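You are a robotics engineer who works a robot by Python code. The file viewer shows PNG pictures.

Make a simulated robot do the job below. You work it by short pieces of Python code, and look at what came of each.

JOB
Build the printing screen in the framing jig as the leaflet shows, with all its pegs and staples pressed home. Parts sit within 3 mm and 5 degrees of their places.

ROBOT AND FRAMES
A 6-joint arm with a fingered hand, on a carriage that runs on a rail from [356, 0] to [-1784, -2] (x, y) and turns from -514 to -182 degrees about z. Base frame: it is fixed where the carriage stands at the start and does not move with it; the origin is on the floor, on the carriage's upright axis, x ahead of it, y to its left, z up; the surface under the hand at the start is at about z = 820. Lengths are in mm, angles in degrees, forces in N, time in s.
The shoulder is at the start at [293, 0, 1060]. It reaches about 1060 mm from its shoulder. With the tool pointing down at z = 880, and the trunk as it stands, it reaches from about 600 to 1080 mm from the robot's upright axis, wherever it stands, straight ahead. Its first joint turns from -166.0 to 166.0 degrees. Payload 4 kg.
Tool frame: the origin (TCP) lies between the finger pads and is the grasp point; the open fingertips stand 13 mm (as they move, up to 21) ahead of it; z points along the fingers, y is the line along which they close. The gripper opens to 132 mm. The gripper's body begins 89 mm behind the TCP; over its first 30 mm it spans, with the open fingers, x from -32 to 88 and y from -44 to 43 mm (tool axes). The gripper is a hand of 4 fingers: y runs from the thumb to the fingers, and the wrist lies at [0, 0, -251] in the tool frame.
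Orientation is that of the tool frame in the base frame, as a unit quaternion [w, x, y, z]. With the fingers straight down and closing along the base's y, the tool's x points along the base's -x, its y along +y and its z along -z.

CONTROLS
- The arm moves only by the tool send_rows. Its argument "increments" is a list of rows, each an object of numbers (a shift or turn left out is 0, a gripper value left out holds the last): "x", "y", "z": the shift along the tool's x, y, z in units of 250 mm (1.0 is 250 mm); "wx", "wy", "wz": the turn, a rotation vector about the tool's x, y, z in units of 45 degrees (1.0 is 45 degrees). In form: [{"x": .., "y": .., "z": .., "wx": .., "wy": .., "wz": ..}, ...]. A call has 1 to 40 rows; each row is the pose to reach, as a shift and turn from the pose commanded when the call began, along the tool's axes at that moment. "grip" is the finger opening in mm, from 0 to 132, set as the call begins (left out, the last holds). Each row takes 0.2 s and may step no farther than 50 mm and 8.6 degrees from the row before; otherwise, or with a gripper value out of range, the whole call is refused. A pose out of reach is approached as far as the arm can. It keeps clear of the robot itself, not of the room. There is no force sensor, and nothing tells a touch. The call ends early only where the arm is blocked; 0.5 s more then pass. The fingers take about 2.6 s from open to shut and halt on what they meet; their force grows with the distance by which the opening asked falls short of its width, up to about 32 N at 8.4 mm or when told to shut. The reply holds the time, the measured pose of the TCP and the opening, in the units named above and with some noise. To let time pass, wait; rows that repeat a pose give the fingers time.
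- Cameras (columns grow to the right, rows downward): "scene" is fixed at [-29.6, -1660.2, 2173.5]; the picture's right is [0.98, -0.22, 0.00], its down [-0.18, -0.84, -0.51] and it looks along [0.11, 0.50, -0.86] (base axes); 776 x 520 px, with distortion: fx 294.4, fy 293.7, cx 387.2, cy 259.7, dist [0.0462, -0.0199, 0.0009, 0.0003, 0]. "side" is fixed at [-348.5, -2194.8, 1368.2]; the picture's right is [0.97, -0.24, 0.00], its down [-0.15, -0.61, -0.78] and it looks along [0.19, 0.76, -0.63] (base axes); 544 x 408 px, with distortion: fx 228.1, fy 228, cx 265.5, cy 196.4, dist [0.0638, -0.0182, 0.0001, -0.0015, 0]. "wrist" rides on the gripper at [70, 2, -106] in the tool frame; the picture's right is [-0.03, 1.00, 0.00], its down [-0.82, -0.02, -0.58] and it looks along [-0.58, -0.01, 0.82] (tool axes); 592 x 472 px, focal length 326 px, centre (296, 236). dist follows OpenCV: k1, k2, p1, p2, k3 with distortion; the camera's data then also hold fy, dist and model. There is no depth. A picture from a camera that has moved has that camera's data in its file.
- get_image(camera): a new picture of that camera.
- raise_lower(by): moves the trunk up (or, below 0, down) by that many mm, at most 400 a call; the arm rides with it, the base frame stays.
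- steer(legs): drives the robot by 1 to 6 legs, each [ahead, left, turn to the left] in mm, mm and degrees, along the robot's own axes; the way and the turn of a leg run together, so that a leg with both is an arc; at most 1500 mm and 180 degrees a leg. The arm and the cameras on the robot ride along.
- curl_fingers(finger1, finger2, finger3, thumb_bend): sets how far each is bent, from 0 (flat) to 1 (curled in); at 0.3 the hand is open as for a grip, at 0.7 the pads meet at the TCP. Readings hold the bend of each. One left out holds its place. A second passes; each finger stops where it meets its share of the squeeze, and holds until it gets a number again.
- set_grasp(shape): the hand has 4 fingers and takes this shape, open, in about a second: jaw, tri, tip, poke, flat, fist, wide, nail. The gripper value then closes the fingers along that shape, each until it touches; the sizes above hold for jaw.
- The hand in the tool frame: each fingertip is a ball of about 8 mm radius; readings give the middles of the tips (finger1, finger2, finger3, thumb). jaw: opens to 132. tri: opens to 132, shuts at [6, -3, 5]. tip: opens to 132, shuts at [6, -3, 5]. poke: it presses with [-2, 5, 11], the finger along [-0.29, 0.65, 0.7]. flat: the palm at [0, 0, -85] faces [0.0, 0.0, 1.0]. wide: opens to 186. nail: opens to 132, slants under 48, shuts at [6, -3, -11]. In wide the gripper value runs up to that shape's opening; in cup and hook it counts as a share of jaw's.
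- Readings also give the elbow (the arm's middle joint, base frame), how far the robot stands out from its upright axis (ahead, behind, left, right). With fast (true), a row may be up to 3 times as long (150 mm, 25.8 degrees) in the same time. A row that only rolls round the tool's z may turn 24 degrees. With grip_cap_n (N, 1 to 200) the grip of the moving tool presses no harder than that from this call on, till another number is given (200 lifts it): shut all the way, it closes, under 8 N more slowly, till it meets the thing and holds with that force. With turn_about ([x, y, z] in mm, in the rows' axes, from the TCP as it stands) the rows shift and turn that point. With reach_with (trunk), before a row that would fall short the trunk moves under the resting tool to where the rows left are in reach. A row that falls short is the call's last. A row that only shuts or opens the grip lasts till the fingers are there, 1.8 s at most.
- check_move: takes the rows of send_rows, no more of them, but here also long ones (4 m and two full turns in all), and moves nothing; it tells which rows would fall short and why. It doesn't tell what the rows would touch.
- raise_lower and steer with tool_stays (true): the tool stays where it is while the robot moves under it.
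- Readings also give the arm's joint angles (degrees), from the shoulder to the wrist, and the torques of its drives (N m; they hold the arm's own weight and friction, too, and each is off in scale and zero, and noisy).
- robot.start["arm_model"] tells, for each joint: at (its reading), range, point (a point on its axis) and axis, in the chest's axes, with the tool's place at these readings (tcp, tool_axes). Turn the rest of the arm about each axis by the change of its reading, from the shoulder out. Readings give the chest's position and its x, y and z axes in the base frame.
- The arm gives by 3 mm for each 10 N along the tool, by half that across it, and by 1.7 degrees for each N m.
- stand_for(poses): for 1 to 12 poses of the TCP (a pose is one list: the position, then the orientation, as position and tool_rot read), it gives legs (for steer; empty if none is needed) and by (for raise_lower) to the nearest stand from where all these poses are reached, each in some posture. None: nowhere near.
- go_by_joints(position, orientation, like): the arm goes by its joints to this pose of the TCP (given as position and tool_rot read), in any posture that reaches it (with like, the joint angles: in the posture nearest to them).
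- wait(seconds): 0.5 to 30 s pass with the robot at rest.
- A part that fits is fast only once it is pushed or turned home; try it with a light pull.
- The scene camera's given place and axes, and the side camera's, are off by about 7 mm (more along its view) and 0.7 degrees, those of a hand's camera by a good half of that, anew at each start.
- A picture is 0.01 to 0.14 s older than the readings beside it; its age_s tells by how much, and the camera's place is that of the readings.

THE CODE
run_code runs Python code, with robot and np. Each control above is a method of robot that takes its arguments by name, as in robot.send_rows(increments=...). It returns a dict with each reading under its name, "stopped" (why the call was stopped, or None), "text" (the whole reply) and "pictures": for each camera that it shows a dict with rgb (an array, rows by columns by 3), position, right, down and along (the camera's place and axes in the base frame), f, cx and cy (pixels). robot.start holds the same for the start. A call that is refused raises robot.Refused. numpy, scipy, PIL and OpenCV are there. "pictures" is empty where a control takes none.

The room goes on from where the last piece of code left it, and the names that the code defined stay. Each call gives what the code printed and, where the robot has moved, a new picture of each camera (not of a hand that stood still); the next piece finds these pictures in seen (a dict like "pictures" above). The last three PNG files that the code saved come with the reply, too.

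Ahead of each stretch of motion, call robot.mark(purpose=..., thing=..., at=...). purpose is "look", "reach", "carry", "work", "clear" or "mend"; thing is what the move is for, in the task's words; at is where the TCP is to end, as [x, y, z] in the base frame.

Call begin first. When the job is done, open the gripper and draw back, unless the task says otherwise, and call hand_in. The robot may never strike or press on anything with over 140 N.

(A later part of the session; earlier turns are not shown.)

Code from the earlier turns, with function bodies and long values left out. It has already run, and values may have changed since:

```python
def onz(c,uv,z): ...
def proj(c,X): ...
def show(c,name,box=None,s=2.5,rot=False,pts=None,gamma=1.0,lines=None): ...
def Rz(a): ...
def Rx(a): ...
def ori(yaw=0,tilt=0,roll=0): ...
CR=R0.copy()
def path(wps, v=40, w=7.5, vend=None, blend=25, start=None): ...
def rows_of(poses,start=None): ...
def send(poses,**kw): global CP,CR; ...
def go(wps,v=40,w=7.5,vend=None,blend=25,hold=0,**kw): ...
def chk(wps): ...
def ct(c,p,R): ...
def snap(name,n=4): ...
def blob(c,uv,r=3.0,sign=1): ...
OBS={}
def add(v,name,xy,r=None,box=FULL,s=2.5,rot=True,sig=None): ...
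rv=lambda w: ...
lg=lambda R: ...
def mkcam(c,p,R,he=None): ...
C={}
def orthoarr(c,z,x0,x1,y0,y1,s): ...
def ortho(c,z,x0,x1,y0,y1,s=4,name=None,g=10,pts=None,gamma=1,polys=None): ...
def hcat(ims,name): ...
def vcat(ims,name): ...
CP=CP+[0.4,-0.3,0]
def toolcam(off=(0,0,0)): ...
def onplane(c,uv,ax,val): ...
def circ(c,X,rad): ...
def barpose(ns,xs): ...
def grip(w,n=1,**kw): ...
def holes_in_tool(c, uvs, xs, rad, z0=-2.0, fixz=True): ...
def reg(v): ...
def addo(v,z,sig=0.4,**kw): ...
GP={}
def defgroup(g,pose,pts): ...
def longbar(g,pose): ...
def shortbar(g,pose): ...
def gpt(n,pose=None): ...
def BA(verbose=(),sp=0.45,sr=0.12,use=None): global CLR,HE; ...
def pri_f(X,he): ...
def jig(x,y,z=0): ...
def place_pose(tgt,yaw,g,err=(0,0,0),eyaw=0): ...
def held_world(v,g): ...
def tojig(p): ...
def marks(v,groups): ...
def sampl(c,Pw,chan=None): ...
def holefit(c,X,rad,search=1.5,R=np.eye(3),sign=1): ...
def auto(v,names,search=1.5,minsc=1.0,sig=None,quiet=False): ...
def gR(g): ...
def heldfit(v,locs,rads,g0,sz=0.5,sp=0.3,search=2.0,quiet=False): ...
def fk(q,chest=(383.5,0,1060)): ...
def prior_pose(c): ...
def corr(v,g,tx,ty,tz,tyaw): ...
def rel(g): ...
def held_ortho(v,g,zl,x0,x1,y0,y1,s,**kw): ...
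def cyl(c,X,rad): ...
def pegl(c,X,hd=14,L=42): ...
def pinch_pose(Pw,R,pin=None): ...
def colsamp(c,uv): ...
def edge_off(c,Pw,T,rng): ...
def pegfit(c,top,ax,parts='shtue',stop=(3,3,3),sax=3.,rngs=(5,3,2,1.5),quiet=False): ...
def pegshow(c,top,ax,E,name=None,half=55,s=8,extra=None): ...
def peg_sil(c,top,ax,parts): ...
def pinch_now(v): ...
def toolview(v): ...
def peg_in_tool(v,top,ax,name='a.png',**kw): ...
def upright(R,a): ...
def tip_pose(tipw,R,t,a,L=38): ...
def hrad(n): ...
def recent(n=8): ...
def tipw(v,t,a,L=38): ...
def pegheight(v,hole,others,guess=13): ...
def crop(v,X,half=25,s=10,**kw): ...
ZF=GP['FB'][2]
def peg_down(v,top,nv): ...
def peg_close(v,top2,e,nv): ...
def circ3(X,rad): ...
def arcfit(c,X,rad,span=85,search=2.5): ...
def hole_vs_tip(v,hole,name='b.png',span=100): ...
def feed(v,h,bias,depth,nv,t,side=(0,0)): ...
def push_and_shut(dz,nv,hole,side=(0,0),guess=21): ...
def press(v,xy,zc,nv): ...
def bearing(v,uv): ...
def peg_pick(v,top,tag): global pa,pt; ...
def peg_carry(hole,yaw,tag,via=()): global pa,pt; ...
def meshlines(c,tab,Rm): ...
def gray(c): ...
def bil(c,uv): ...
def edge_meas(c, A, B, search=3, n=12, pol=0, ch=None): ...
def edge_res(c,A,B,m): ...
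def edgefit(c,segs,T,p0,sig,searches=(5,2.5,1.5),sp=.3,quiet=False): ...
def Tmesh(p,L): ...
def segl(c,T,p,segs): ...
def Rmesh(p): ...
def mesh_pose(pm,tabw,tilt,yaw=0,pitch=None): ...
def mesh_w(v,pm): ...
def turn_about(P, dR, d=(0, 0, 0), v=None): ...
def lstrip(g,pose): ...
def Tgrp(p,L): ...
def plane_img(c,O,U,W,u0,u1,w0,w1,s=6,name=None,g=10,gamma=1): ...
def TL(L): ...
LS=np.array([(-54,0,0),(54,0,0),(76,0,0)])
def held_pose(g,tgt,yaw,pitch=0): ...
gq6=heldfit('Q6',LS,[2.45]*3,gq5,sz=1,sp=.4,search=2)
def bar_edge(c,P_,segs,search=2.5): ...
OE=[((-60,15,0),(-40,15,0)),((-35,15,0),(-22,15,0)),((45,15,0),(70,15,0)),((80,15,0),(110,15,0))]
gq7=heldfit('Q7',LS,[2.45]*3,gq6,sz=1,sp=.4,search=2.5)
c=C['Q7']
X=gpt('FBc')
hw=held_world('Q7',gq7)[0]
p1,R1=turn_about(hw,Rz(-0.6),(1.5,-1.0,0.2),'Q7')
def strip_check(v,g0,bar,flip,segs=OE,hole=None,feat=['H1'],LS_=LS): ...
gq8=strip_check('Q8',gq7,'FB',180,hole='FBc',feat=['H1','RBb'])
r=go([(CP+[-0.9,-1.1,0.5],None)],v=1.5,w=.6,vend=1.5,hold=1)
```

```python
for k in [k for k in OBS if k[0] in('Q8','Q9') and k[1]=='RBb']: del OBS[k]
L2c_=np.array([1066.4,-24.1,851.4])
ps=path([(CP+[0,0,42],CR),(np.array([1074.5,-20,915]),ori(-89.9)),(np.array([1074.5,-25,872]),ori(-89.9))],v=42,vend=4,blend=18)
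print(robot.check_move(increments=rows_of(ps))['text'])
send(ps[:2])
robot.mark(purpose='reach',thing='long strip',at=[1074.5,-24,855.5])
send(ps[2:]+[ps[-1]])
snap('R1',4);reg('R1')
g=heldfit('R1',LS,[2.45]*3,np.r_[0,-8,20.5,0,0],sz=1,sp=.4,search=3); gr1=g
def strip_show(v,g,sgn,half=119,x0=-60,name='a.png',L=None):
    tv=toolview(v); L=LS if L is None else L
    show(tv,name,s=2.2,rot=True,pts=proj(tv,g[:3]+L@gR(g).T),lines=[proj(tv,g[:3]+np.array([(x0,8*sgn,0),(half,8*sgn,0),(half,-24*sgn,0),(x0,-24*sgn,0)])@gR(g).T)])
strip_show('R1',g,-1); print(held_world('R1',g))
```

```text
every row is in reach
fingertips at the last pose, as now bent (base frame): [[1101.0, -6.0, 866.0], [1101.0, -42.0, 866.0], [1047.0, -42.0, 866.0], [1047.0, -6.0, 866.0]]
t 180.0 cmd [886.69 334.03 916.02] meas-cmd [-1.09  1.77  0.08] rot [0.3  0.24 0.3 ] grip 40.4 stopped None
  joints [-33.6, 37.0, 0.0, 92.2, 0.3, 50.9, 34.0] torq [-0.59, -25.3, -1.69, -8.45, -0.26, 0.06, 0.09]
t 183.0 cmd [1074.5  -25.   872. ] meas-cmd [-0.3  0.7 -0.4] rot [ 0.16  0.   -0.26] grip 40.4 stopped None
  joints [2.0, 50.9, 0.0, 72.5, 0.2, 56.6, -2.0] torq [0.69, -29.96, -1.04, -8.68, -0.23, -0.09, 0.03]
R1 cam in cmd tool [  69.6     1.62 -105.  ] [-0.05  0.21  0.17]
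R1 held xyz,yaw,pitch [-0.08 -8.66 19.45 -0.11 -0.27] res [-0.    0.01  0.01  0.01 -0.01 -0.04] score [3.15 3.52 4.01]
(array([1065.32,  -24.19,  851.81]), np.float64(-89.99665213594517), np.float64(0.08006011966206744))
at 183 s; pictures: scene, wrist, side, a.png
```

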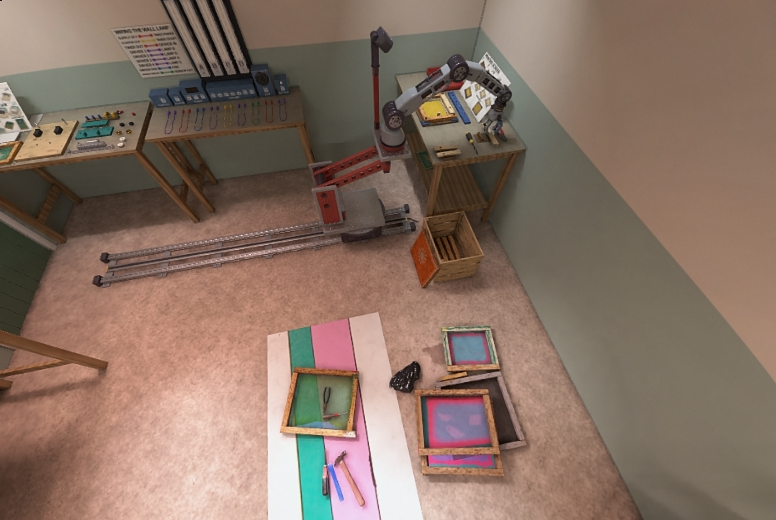

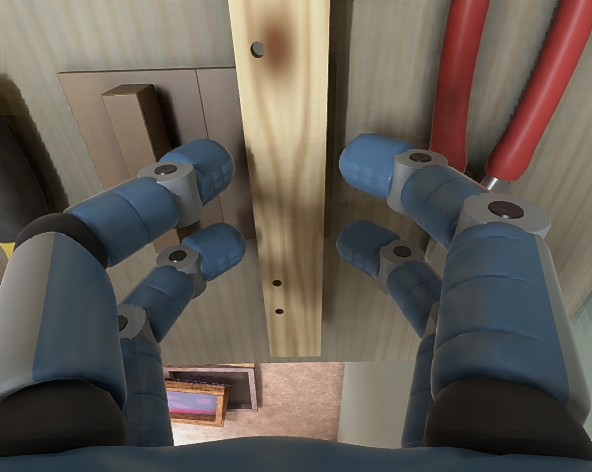

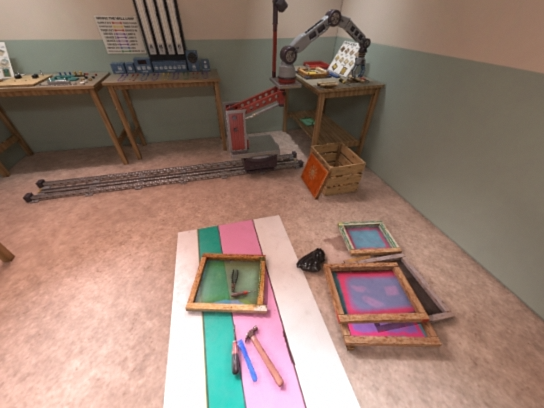

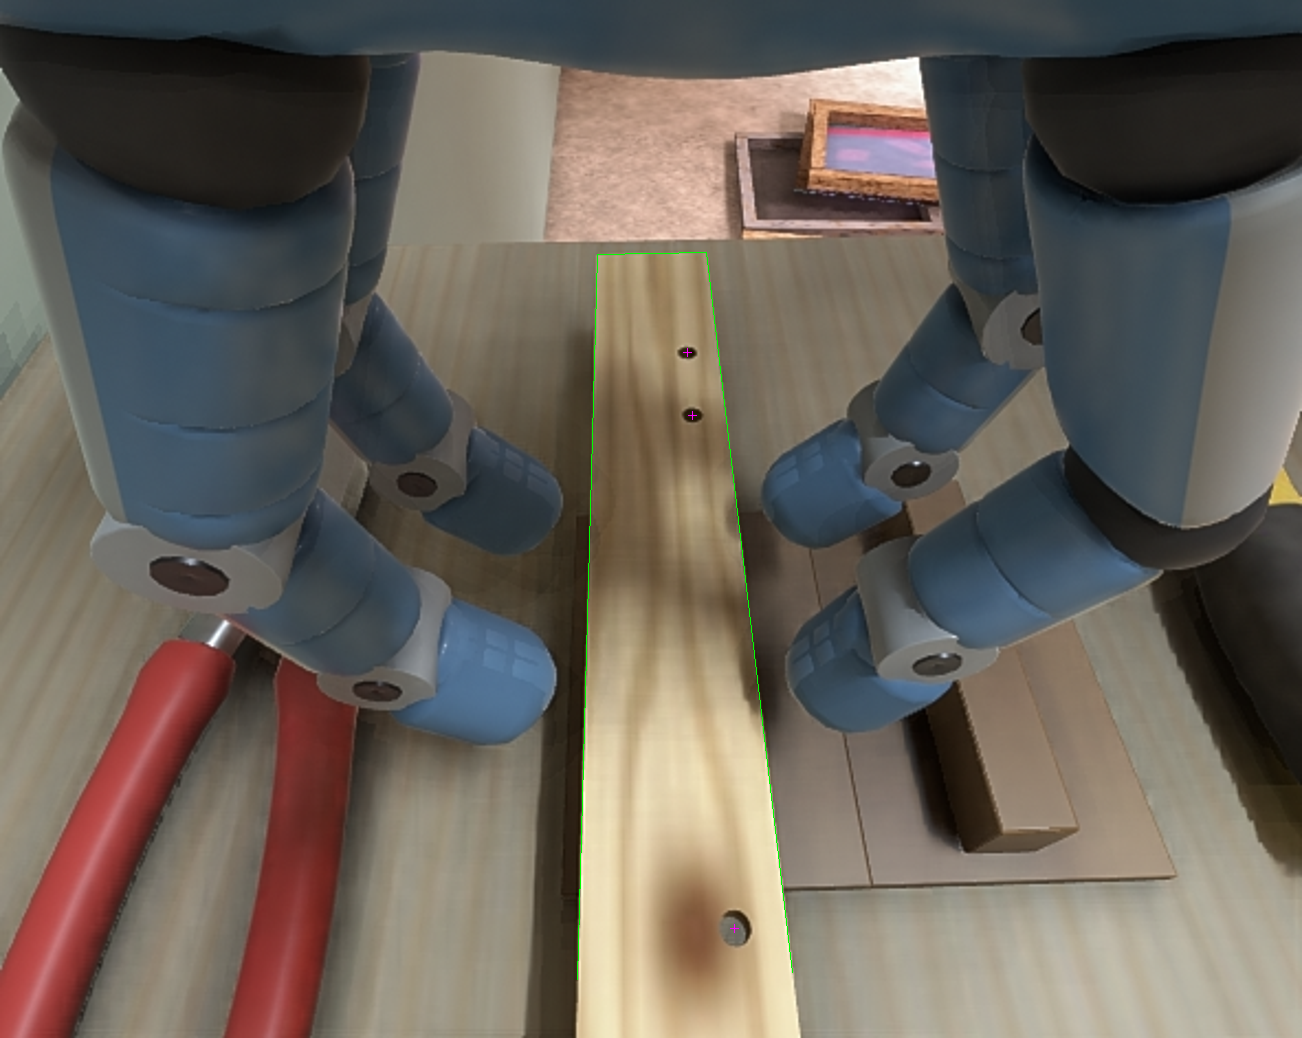

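```python
r=go([(CP+[-1.0,0,-16.4],Rz(-0.5)@CR)],v=8,vend=3,hold=1)
snap('R2',3);reg('R2')
g=heldfit('R2',LS,[2.45]*3,np.r_[0,-7.7,3.3,-.5,0],sz=1,sp=.4,search=3)
if 2.2<g[2]<4.4 and abs(g[1]+7.6)<1.5:
    grip(27.5,3,grip_cap_n=8); grip(27.5,1,grip_cap_n=30)
    robot.mark(purpose='carry',thing='long strip',at=[688,346,874.5])
    r=go([(CP+[0,0,22],None)],v=8,vend=6,hold=0); print(r['fingertips'])
    snap('R3',3);reg('R3')
    gr=heldfit('R3',LS,[2.45]*3,g,sz=1,sp=.4,search=3); strip_show('R3',gr,-1)
else: strip_show('R2',g,-1)
```

```text
t 184.2 cmd [1073.5  -25.   855.6] meas-cmd [ 0.1  0.2 -1.1] rot [ 0.24  0.08 -0.25] grip 40.4 stopped None
  joints [2.1, 52.0, 0.0, 73.1, 0.2, 54.9, -1.5] torq [0.18, -30.77, -1.42, -8.76, -0.16, 0.05, -0.04]
R2 cam in cmd tool [  71.11    1.1  -104.7 ] [0.07 0.2  0.15]
R2 held xyz,yaw,pitch [ 0.02 -7.53  2.48 -0.66 -0.24] res [ 0.01  0.01 -0.05  0.02  0.05 -0.05] score [3.42 3.6  4.14]
t 185.6 cmd [1073.5  -25.   855.6] meas-cmd [ 0.2  0.2 -1.2] rot [ 0.24  0.08 -0.25] grip 31.6 stopped None
  joints [2.1, 52.0, 0.0, 73.1, 0.2, 54.9, -1.5] torq [-0.07, -30.86, -1.01, -8.81, -0.17, 0.02, 0.04]
  tips [[17.9, 20.4, 3.7], [-18.0, 20.9, 3.8], [-17.9, -21.6, 3.9], [18.5, -23.1, 5.2]] [0.63, 0.62, 0.62, 0.6]
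t 186.3 cmd [1073.5  -25.   855.6] meas-cmd [ 0.2  0.2 -1.1] rot [ 0.24  0.08 -0.25] grip 30.9 stopped None
  joints [2.1, 52.0, 0.0, 73.1, 0.2, 54.9, -1.5] torq [0.29, -30.53, -1.25, -8.82, -0.14, 0.04, 0.02]
  tips [[17.7, 19.2, 4.1], [-18.0, 20.9, 3.8], [-17.9, -21.6, 3.9], [18.4, -21.9, 3.8]] [0.63, 0.63, 0.62, 0.6]
t 187.3 cmd [1073.5  -25.   877.6] meas-cmd [ 0.   1.8 -2.2] rot [ 0.24  0.08 -0.25] grip 31.3 stopped None
  joints [2.1, 50.4, 0.0, 72.6, 0.2, 57.0, -1.5] torq [0.07, -30.37, -1.3, -9.29, -0.15, 0.03, 0.02]
[[17.7, 19.2, 4.1], [-18.0, 20.9, 3.8], [-17.9, -21.6, 3.9], [18.4, -21.9, 3.8]]
R3 cam in cmd tool [  70.52    2.91 -104.9 ] [0.05 0.12 0.22]
R3 held xyz,yaw,pitch [-0.01 -8.48  2.03 -0.61 -0.34] res [ 0.    0.   -0.05  0.    0.04 -0.01] score [2.98 3.52 4.17]
at 187 s; pictures: scene, wrist, side, a.png
```

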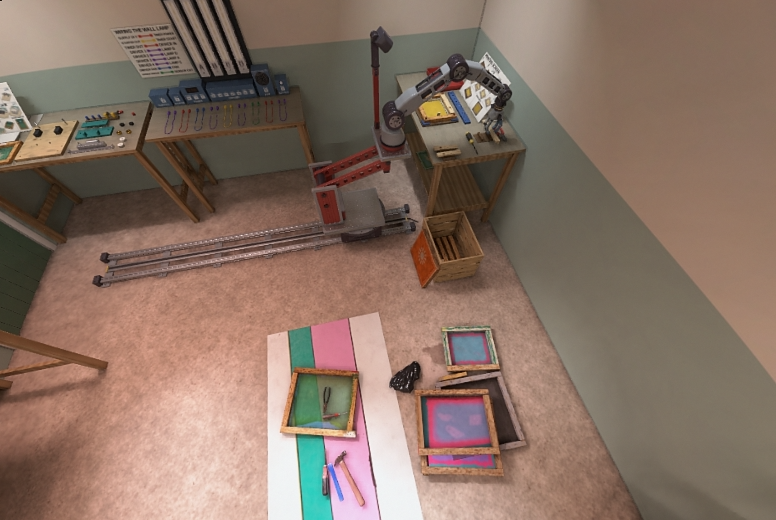

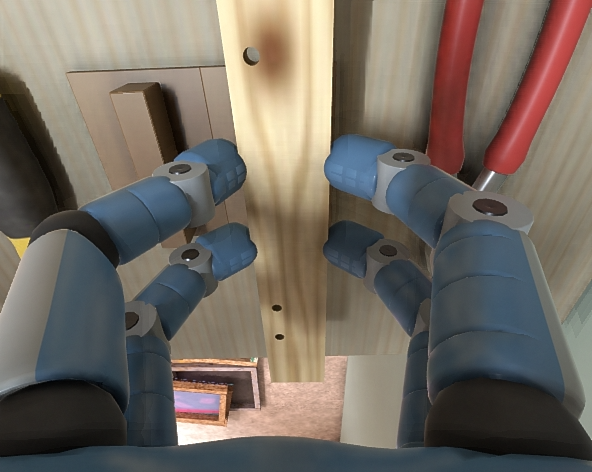

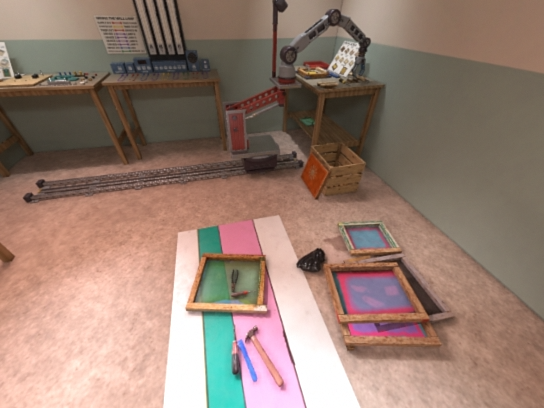

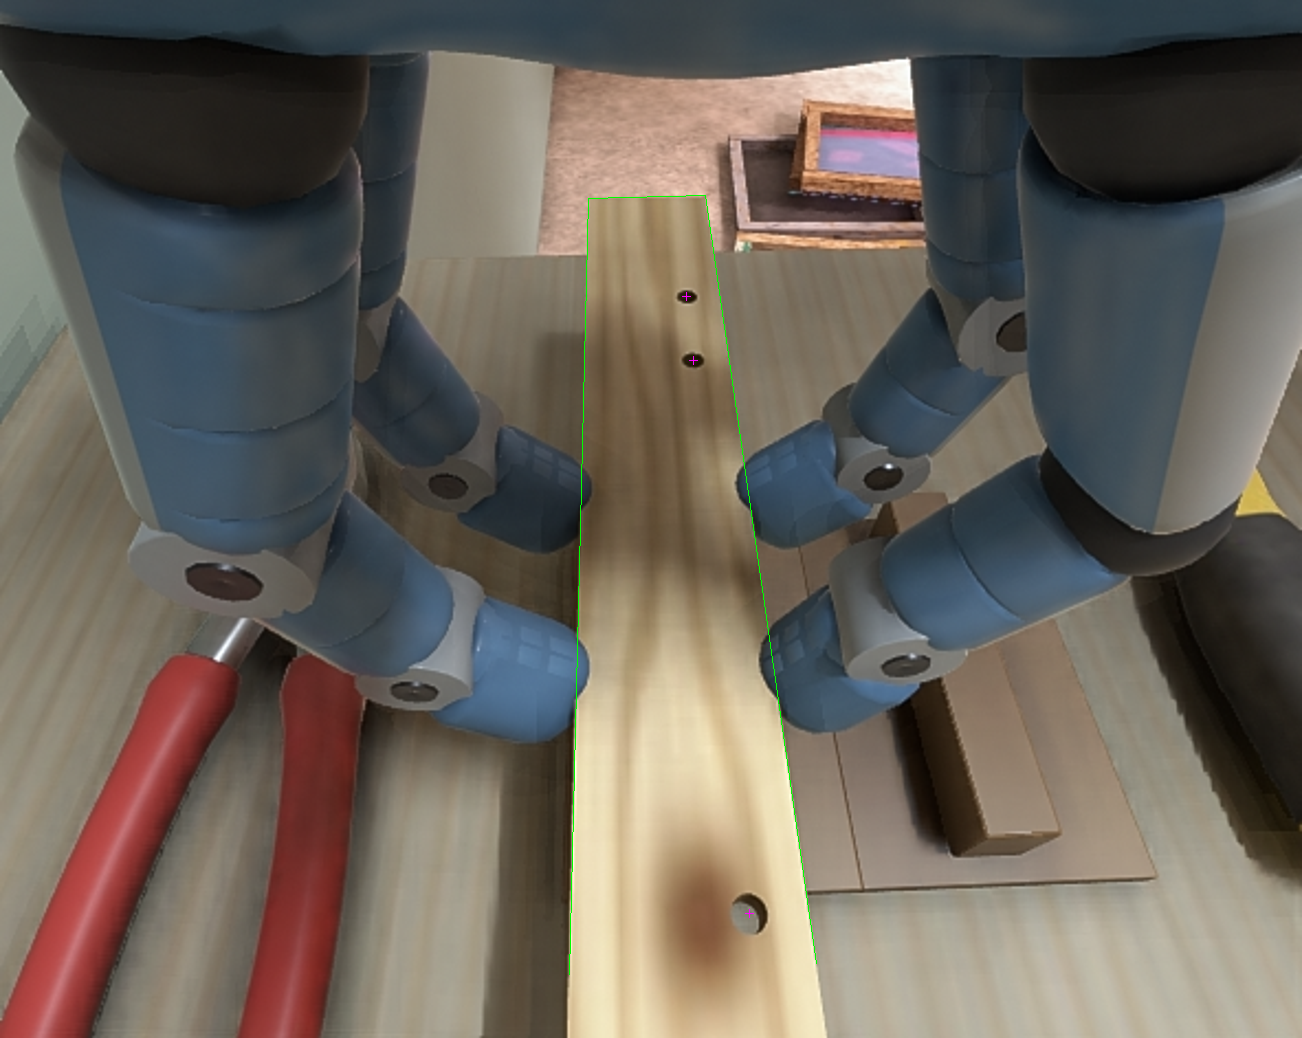

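```python
ph,Rh=held_pose(gr,[678.6+19,346,ZF+27+6],-89.9)
print(ph,lg(Rh@ori(-89.9).T))
ps=path([(np.array([1050,-5,917]),Rh),(np.r_[ph[0]+6,ph[1]-4,917],Rh),(ph,Rh)],v=36,vend=4,blend=14)
print(robot.check_move(increments=rows_of(ps))['text'])
send(ps+[ps[-1]])
snap('R4',4);reg('R4')
gr4=heldfit('R4',LS,[2.45]*3,gr,sz=1,sp=.4,search=3)
show(C['R4'],'a.png',s=2.2,rot=True,pts=marks('R4',['FB','NB','RB','LB','jig']))
print(held_world('R4',gr4))
for n in ['NBb','NBc','NBd','RBa']: 
    X=gpt(n); b,s_=holefit(C['R4'],X,1.8,3); print(n,b,b-X,s_)
```

```text
[706.08 345.92 896.91] [ 0.34  0.   -0.61]
every row is in reach
fingertips at the last pose, as now bent (base frame): [[726.0, 365.0, 893.0], [727.0, 329.0, 893.0], [684.0, 329.0, 893.0], [684.0, 365.0, 893.0]]
t 191.5 cmd [706.08 345.92 896.91] meas-cmd [-0.08  3.18 -0.91] rot [ 0.31  0.16 -0.14] grip 30.7 stopped None
  joints [-47.1, 25.1, 0.0, 118.4, 1.0, 36.1, 46.9] torq [0.16, -20.57, -1.04, -6.9, -0.05, 0.02, 0.01]
R4 cam in cmd tool [  73.64    1.47 -106.96] [0.19 0.44 0.1 ]
R4 held xyz,yaw,pitch [ 0.22 -7.82  1.88 -0.59 -0.32] res [-0.    0.    0.04 -0.03 -0.04  0.03] score [4.77 4.33 4.06]
(array([697.45, 349.74, 895.  ]), np.float64(-90.02373641160727), np.float64(-0.40664804102560104))
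NBb [679.54 401.24 861.63] [-0.15  1.    0.  ] 5.589362691473484
NBc [679.65 293.09 861.63] [-0.05  0.85  0.  ] 3.9819961258967496
NBd [679.55 271.24 861.63] [-0.15  1.    0.  ] 4.571814816053305
RBa [774.58 211.14 861.63] [-0.5   0.25  0.  ] 4.963900058523195
at 191 s; pictures: scene, wrist, side, a.png
```

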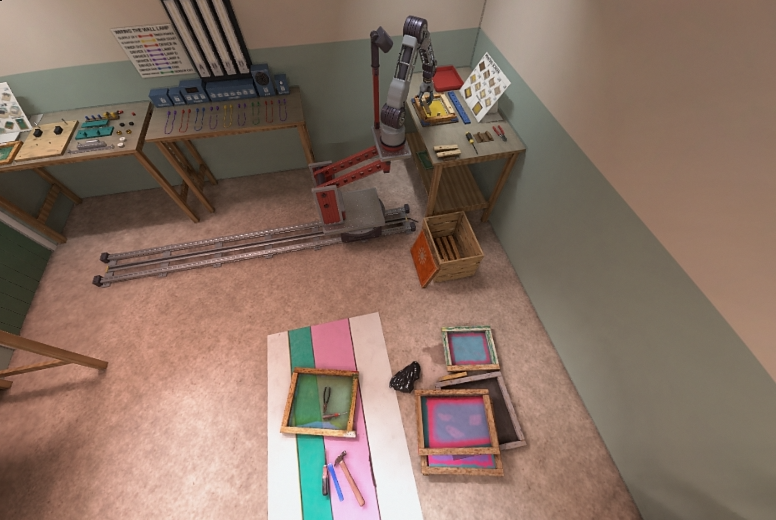

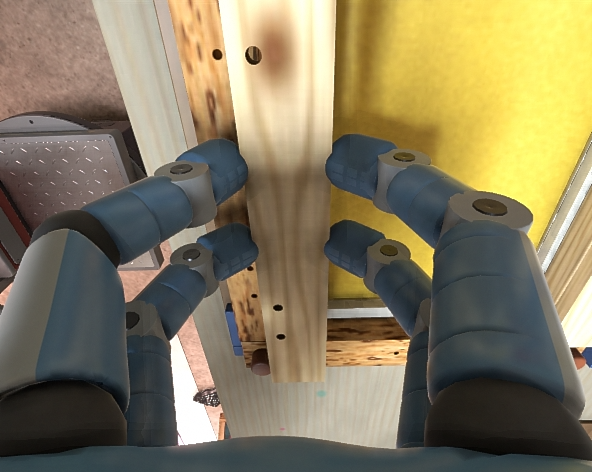

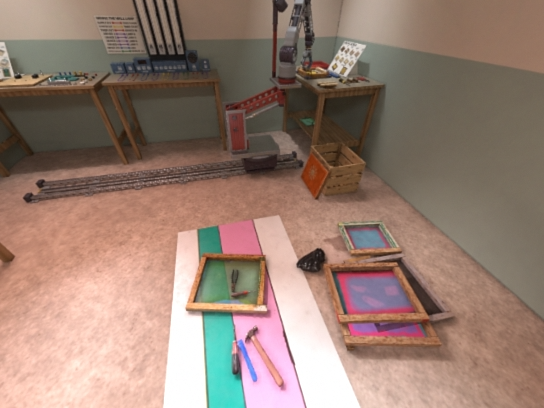

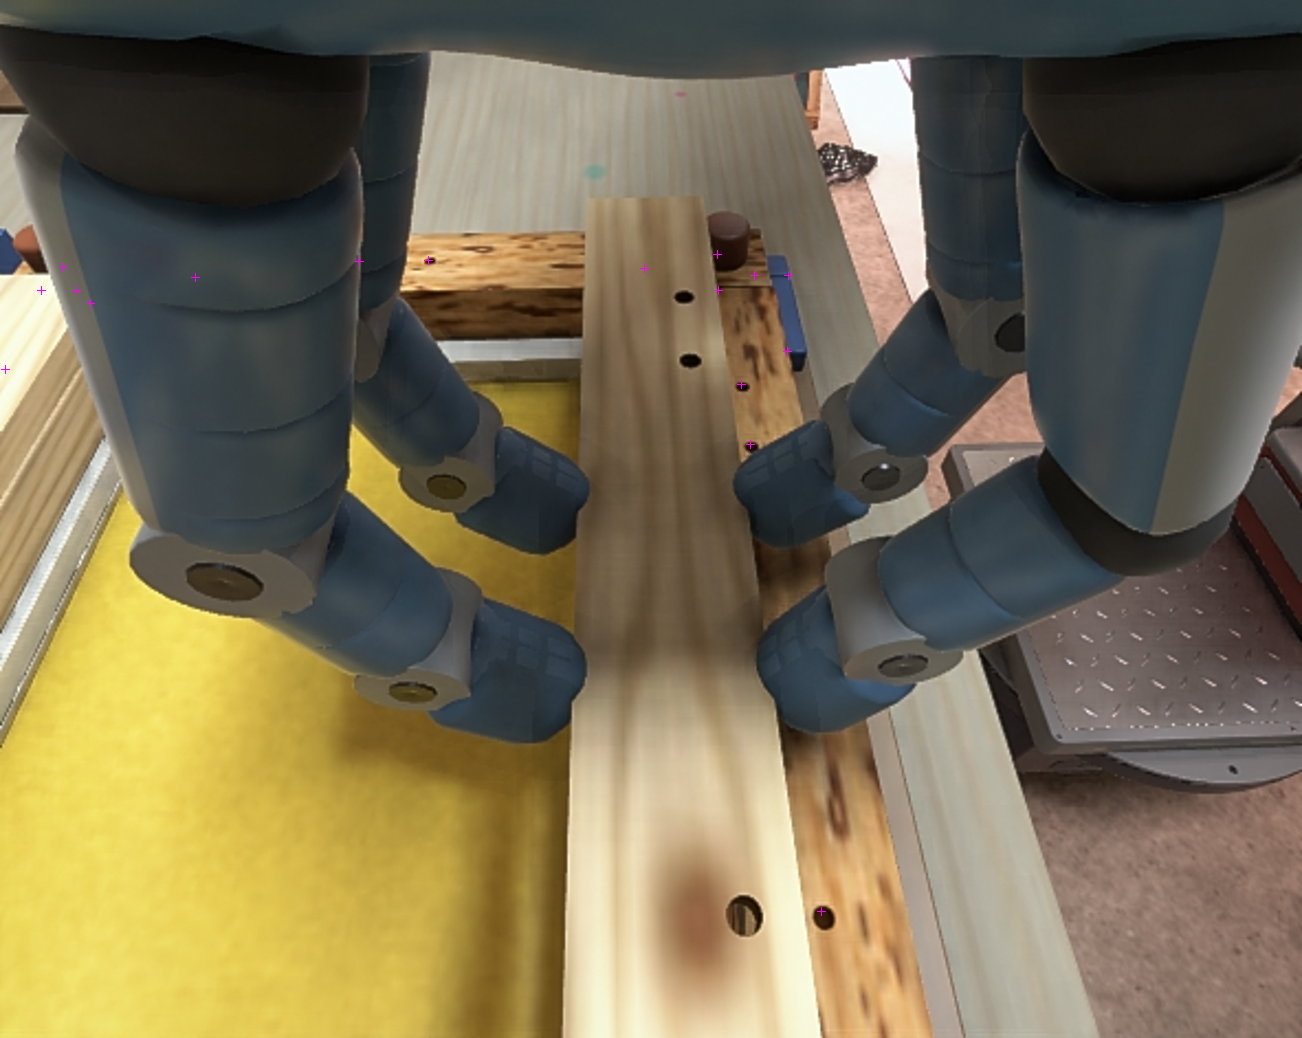

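```python
def relbar(v,g,names,locs,z=None):
    # pose of bar from its visible holes in this view vs the held strip
    c=C[v]; H=[holefit(c,gpt(n),1.8,3) for n in names]; X=np.array([h[0] for h in H]); L=np.array(locs,float)
    if len(names)>1:
        A=np.c_[np.ones(len(L)),L]; cf=np.linalg.lstsq(A,X,rcond=None)[0]; cen=cf[0]; yw=np.degrees(np.arctan2(cf[1,1],cf[1,0])); sc=np.linalg.norm(cf[1,:2])
    p,y_,pt=held_world(v,g)
    print('bar',cen,'yaw %.2f scale %.4f'%(yw,sc),'scores',np.round([h[1] for h in H],1),'| strip',p,'yaw %.2f pitch %.2f'%(y_,pt),'| d',cen-p,'dyaw %.2f'%(yw-y_))
    return cen-p,yw-y_
hw=held_world('R4',gr4)[0]
p1,R1=turn_about(hw,Rx(-0.3),(0,-2.7,-3.8),'R4')
r=go([(p1,R1)],v=3,vend=2,hold=1)
snap('R5',4);reg('R5')
gr5=heldfit('R5',LS,[2.45]*3,gr4,sz=1,sp=.4,search=2)
d5,dy5=relbar('R5',gr5,['NBb','NBc','NBd'],[-54,54,76])
```

```text
t 192.2 cmd [706.08 343.23 893.11] meas-cmd [1.12 1.37 0.39] rot [ 0.12  0.32 -0.06] grip 30.7 stopped None
  joints [-46.9, 25.4, 0.0, 118.5, 0.6, 36.2, 47.0] torq [0.07, -20.06, -1.25, -6.56, -0.18, -0.08, 0.08]
R5 cam in cmd tool [  72.07    2.28 -106.84] [0.39 0.25 0.1 ]
R5 held xyz,yaw,pitch [ 0.21 -7.69  1.94 -0.59 -0.38] res [-0.   -0.    0.    0.04 -0.   -0.03] score [5.38 4.32 4.22]
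bar [679.56 346.23 861.63] yaw -89.93 scale 1.0001 scores [5.8 2.2 4.6] | strip [698.29 345.51 891.92] yaw -89.99 pitch 0.16 | d [-18.73   0.71 -30.29] dyaw 0.06
at 192 s; pictures: scene, wrist, side
```

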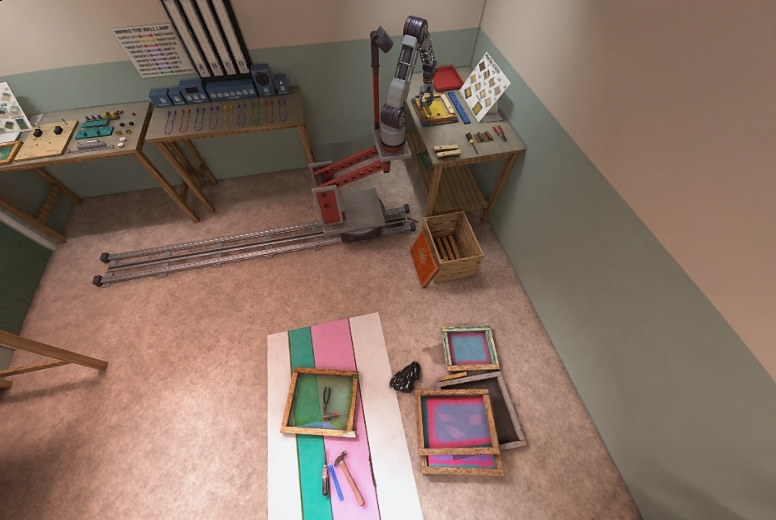

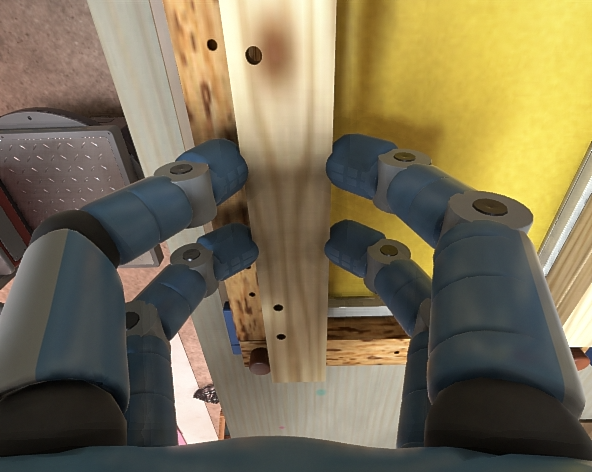

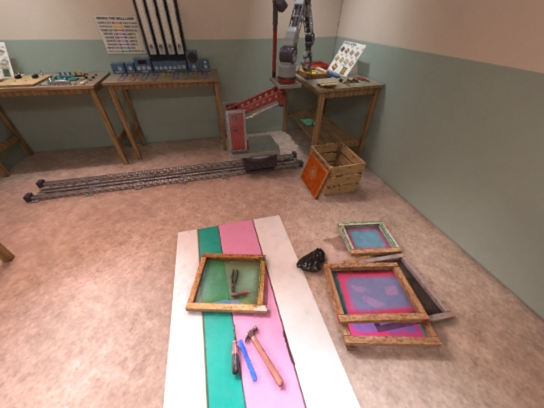

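```python
p0=CP.copy()
r=go([(p0+[0,0.6,-3],None),(p0+[-1,0.6,-15.5],None),(p0+[-17.4,0.1,-16.5],None),(p0+[-17.6,0.1,-18.2],None)],v=6,vend=2,blend=2.5,hold=1)
OEn=[tuple((a,-15,0) for a,_,_ in s) for s in OE]
def strip_check(v,g0,bar,flip,segs=OE,hole=None,LS_=LS,new=True):
    if new: snap(v,4);reg(v)
    g=heldfit(v,LS_,[2.45]*len(LS_),g0,sz=1,sp=.4,search=2.5)
    p,yw,pt=held_world(v,g)
    print('strip',p,'yaw %.2f pitch %.2f'%(yw,pt),'bar',GP[bar]); c=C[v]
    bar_edge(c,np.r_[GP[bar][:3],GP[bar][3]-flip],segs,3.5)
    show(c,'a.png',s=2.2,rot=True,pts=marks(v,['FB','NB','RB','LB','rack']))
    if hole:
        X=gpt(hole); H=c['tp']+c['tR']@(g[:3]+gR(g)@LS_[0]); t=np.linspace(0,2*np.pi,40); e=np.c_[np.cos(t),np.sin(t),0*t]
        bot=onz(c,proj(c,H+[0,0,-9]+2.45*e),GP[bar][2]); print('strip hole',H)
        a=ortho(c,GP[bar][2],H[0]-5,H[0]+5,H[1]-5,H[1]+5,s=50,g=1,gamma=.6,pts=[H],polys=[bot]); b=ortho(c,GP[bar][2],H[0]-5,H[0]+5,H[1]-5,H[1]+5,s=50,g=2,gamma=.6); hcat([a,b],'b.png')
    return g
gr6=strip_check('R6',gr5,'NB',0,segs=OEn,hole='NBb')
```

```text
t 193.7 cmd [688.48 343.33 874.91] meas-cmd [-0.18  0.17  0.59] rot [ 0.2   0.24 -0.06] grip 30.7 stopped None
  joints [-48.4, 26.2, 0.0, 121.3, 0.6, 32.5, 48.5] torq [0.32, -19.67, -1.51, -5.91, -0.21, 0.06, 0.05]
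R6 cam in cmd tool [  71.47    1.89 -107.34] [0.31 0.18 0.09]
R6 held xyz,yaw,pitch [ 0.14 -7.7   2.06 -0.66 -0.43] res [-0.01 -0.    0.05  0.03 -0.04 -0.03] score [4.64 4.12 3.9 ]
strip [680.24 344.52 873.76] yaw -89.93 pitch 0.19 bar [679.69 346.24 861.63 -90.  ]
[-50.53 -15.09   0.  ] 17
[-28.7  -15.02   0.  ] 17
[ 56.99 -15.12   0.  ] 18
[ 94.25 -14.67   0.  ] 13
strip hole [680.17 398.52 873.59]
at 194 s; pictures: scene, wrist, side, a.png, b.png
```

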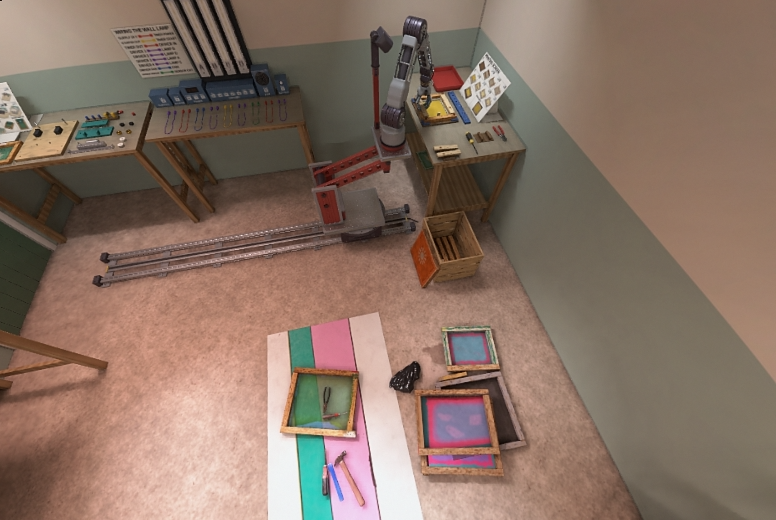

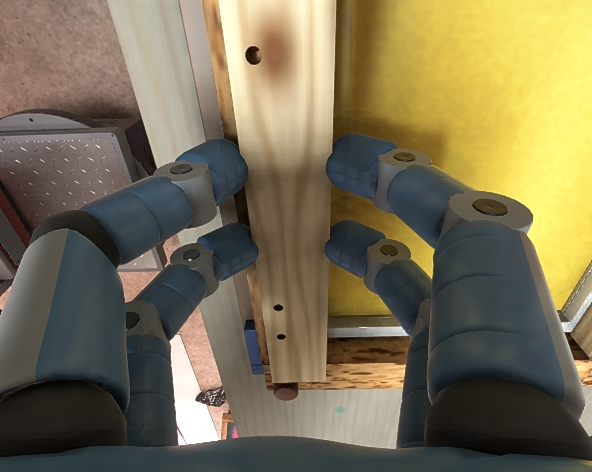

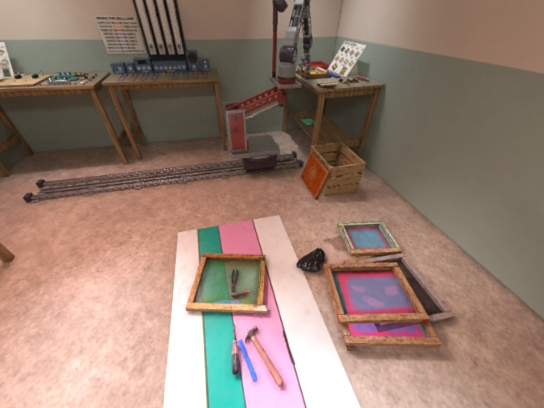

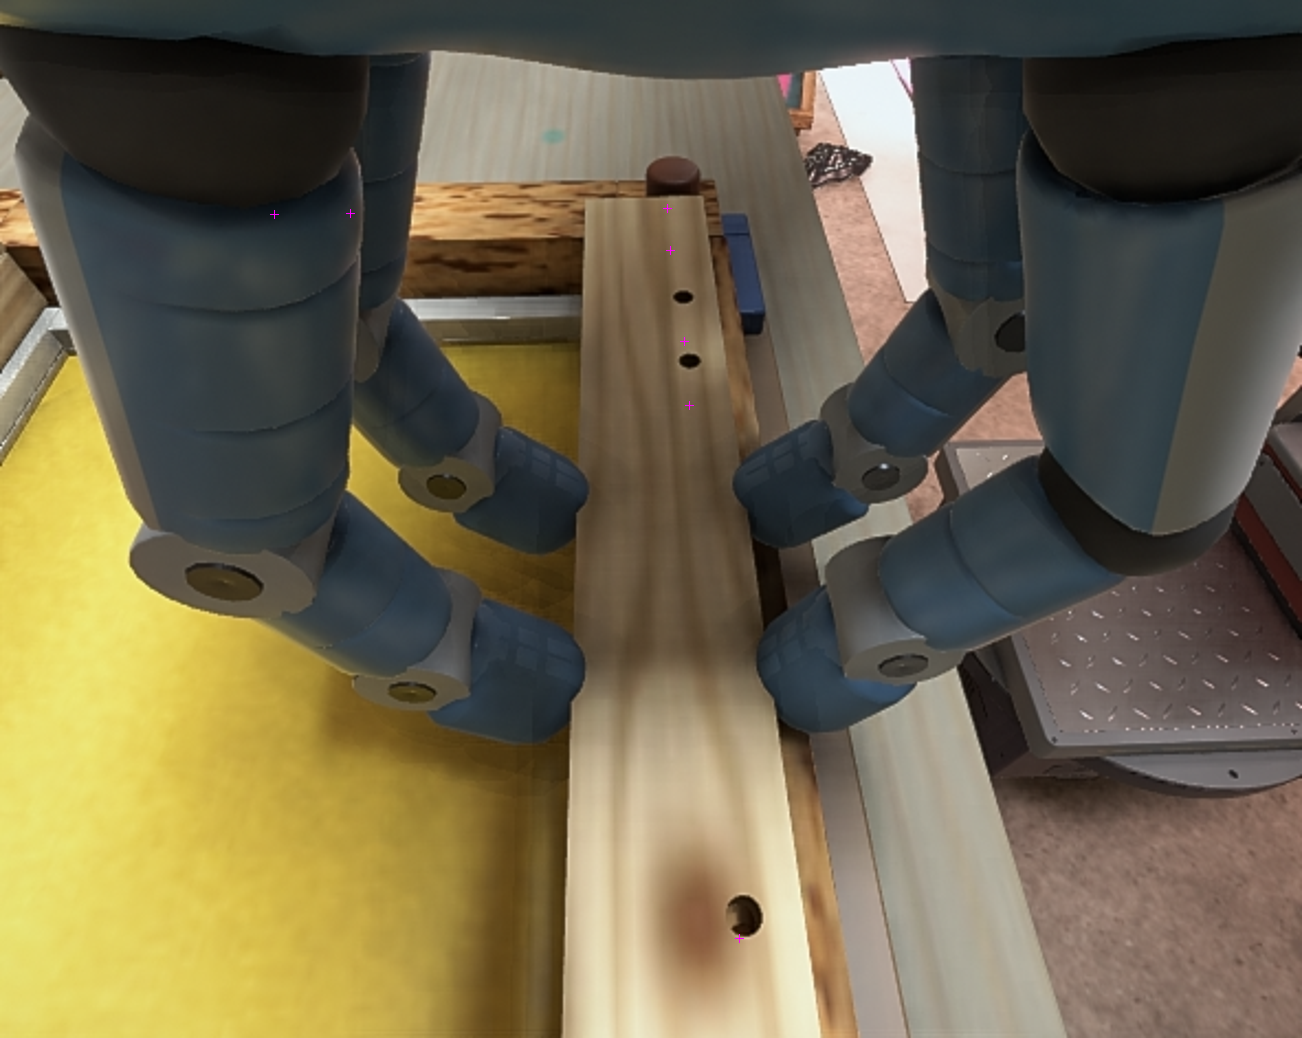

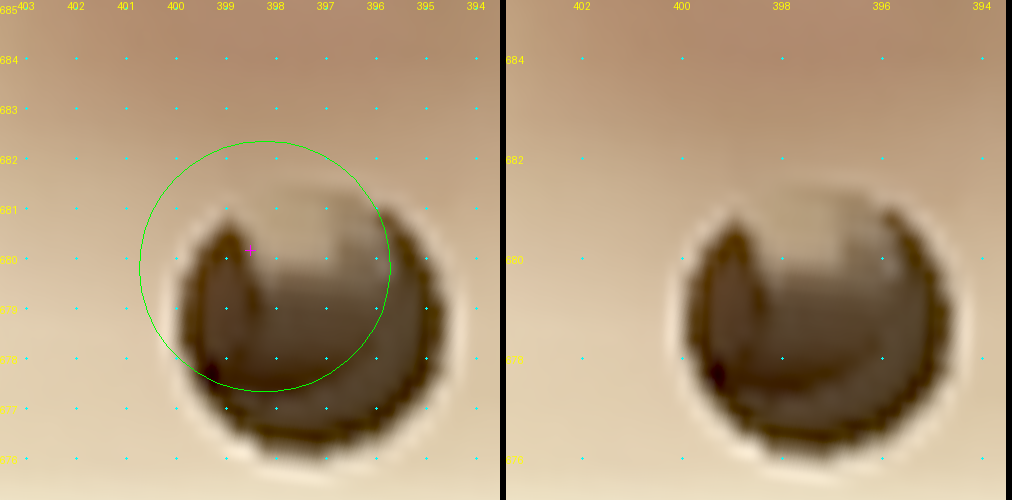

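```python
r=go([(CP+[-0.6,1.6,-0.6],Rz(-0.15)@CR)],v=1.5,w=.6,vend=1.5,hold=1)
gr7=strip_check('R7',gr6,'NB',0,segs=OEn,hole='NBb')
```

```text
t 194.5 cmd [687.88 344.93 874.31] meas-cmd [-0.88  0.77  1.69] rot [0.04 0.4  0.09] grip 30.7 stopped None
  joints [-48.7, 26.4, 0.0, 121.0, 0.6, 32.7, 48.7] torq [-0.15, -19.79, -1.14, -6.57, -0.15, 0.04, 0.09]
R7 cam in cmd tool [  71.49    2.7  -106.84] [ 0.31  0.16 -0.07]
R7 held xyz,yaw,pitch [ 0.19 -7.7   2.08 -0.62 -0.48] res [-0.   -0.    0.    0.03 -0.   -0.03] score [5.49 4.25 4.06]
strip [679.6  346.64 873.43] yaw -89.93 pitch 0.32 bar [679.69 346.24 861.63 -90.  ]
[-50.51 -15.2    0.  ] 15
[-28.7  -15.02   0.  ] 13
[ 56.98 -15.02   0.  ] 19
[ 94.23 -14.56   0.  ] 13
strip hole [679.53 400.64 873.12]
at 195 s; pictures: scene, wrist, side, a.png, b.png
```

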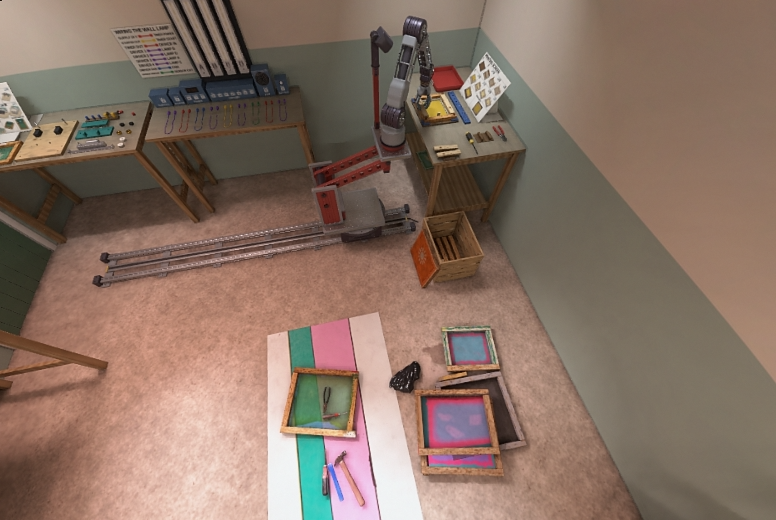

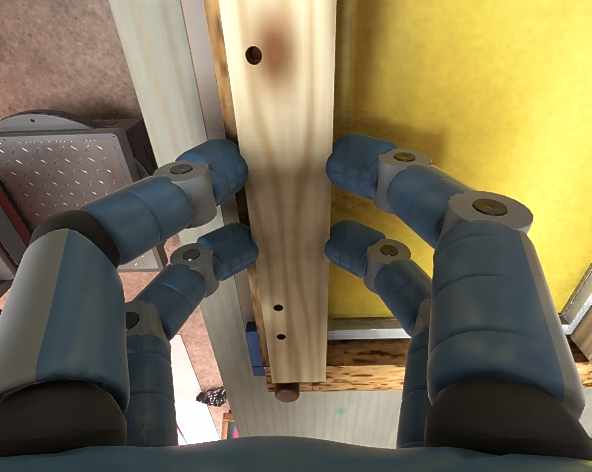

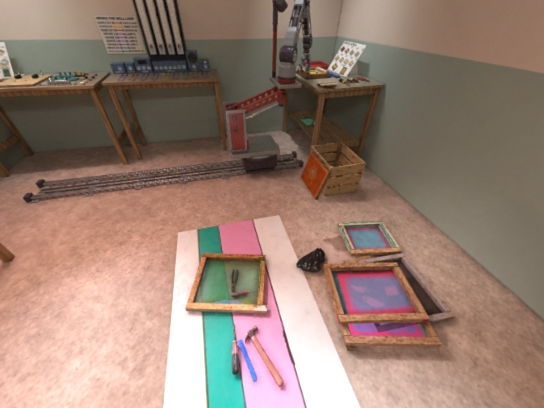

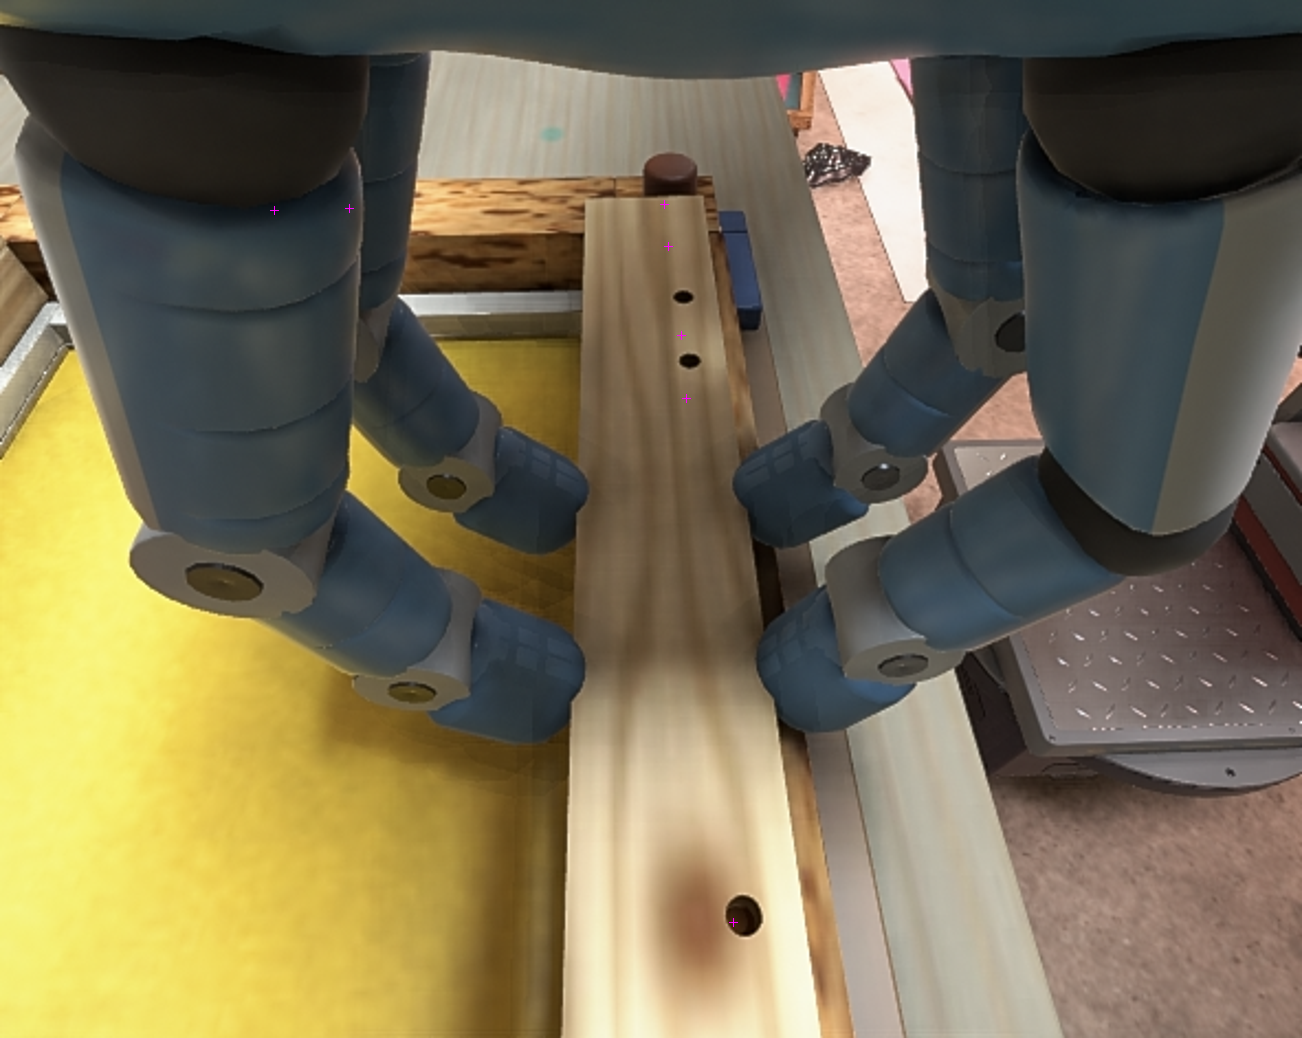

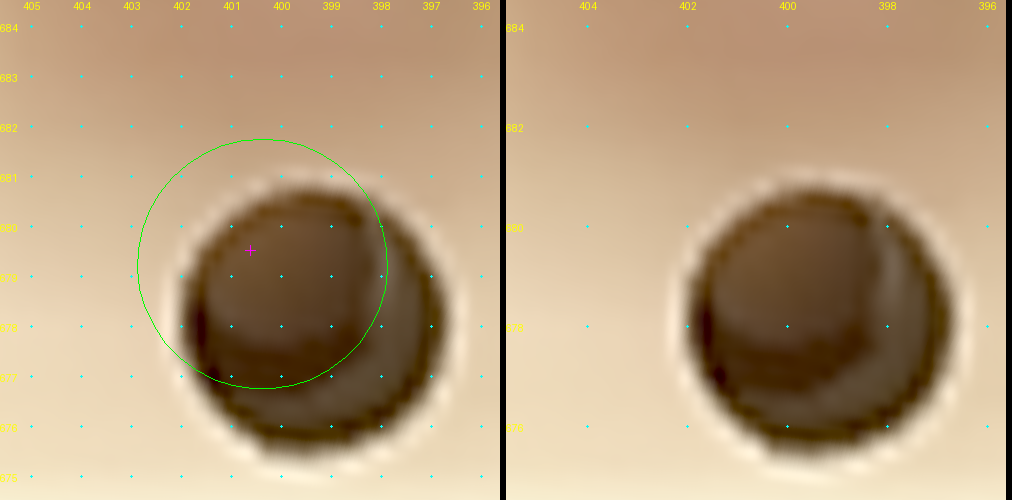

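```python
robot.mark(purpose='clear',thing='long strip',at=[688,345,915])
r=send([(CP+[0,-0.2,-0.5],CR)]*3,grip=38.5); print(r['fingertips'])
gr8=strip_check('R8',gr7+[0,0,2,0,0.3],'NB',0,segs=OEn,hole='NBb')
```

```text
t 196.4 cmd [687.88 344.73 873.81] meas-cmd [0.22 0.27 0.49] rot [0.12 0.32 0.09] grip 39.7 stopped None
  joints [-48.5, 26.5, 0.0, 121.0, 0.6, 32.6, 48.6] torq [0.06, -19.99, -1.2, -6.35, -0.15, -0.06, -0.02]
[[17.8, 27.4, 4.7], [-17.9, 25.7, 5.5], [-18.8, -26.6, 5.0], [18.4, -25.6, 3.2]]
R8 cam in cmd tool [  71.09    2.8  -106.24] [ 0.43  0.13 -0.06]
R8 held xyz,yaw,pitch [ 0.34 -7.69  3.51 -1.31 -0.29] res [ 0.    0.01 -0.   -0.01  0.   -0.  ] score [5.11 4.21 4.06]
strip [680.41 346.05 870.79] yaw -89.27 pitch 0.11 bar [679.69 346.24 861.63 -90.  ]
[-50.52 -15.19   0.  ] 18
[-28.71 -14.99   0.  ] 10
[ 57.02 -15.25   0.  ] 31
[ 94.29 -14.86   0.  ] 16
strip hole [679.72 400.05 870.68]
at 196 s; pictures: scene, wrist, side, a.png, b.png
```

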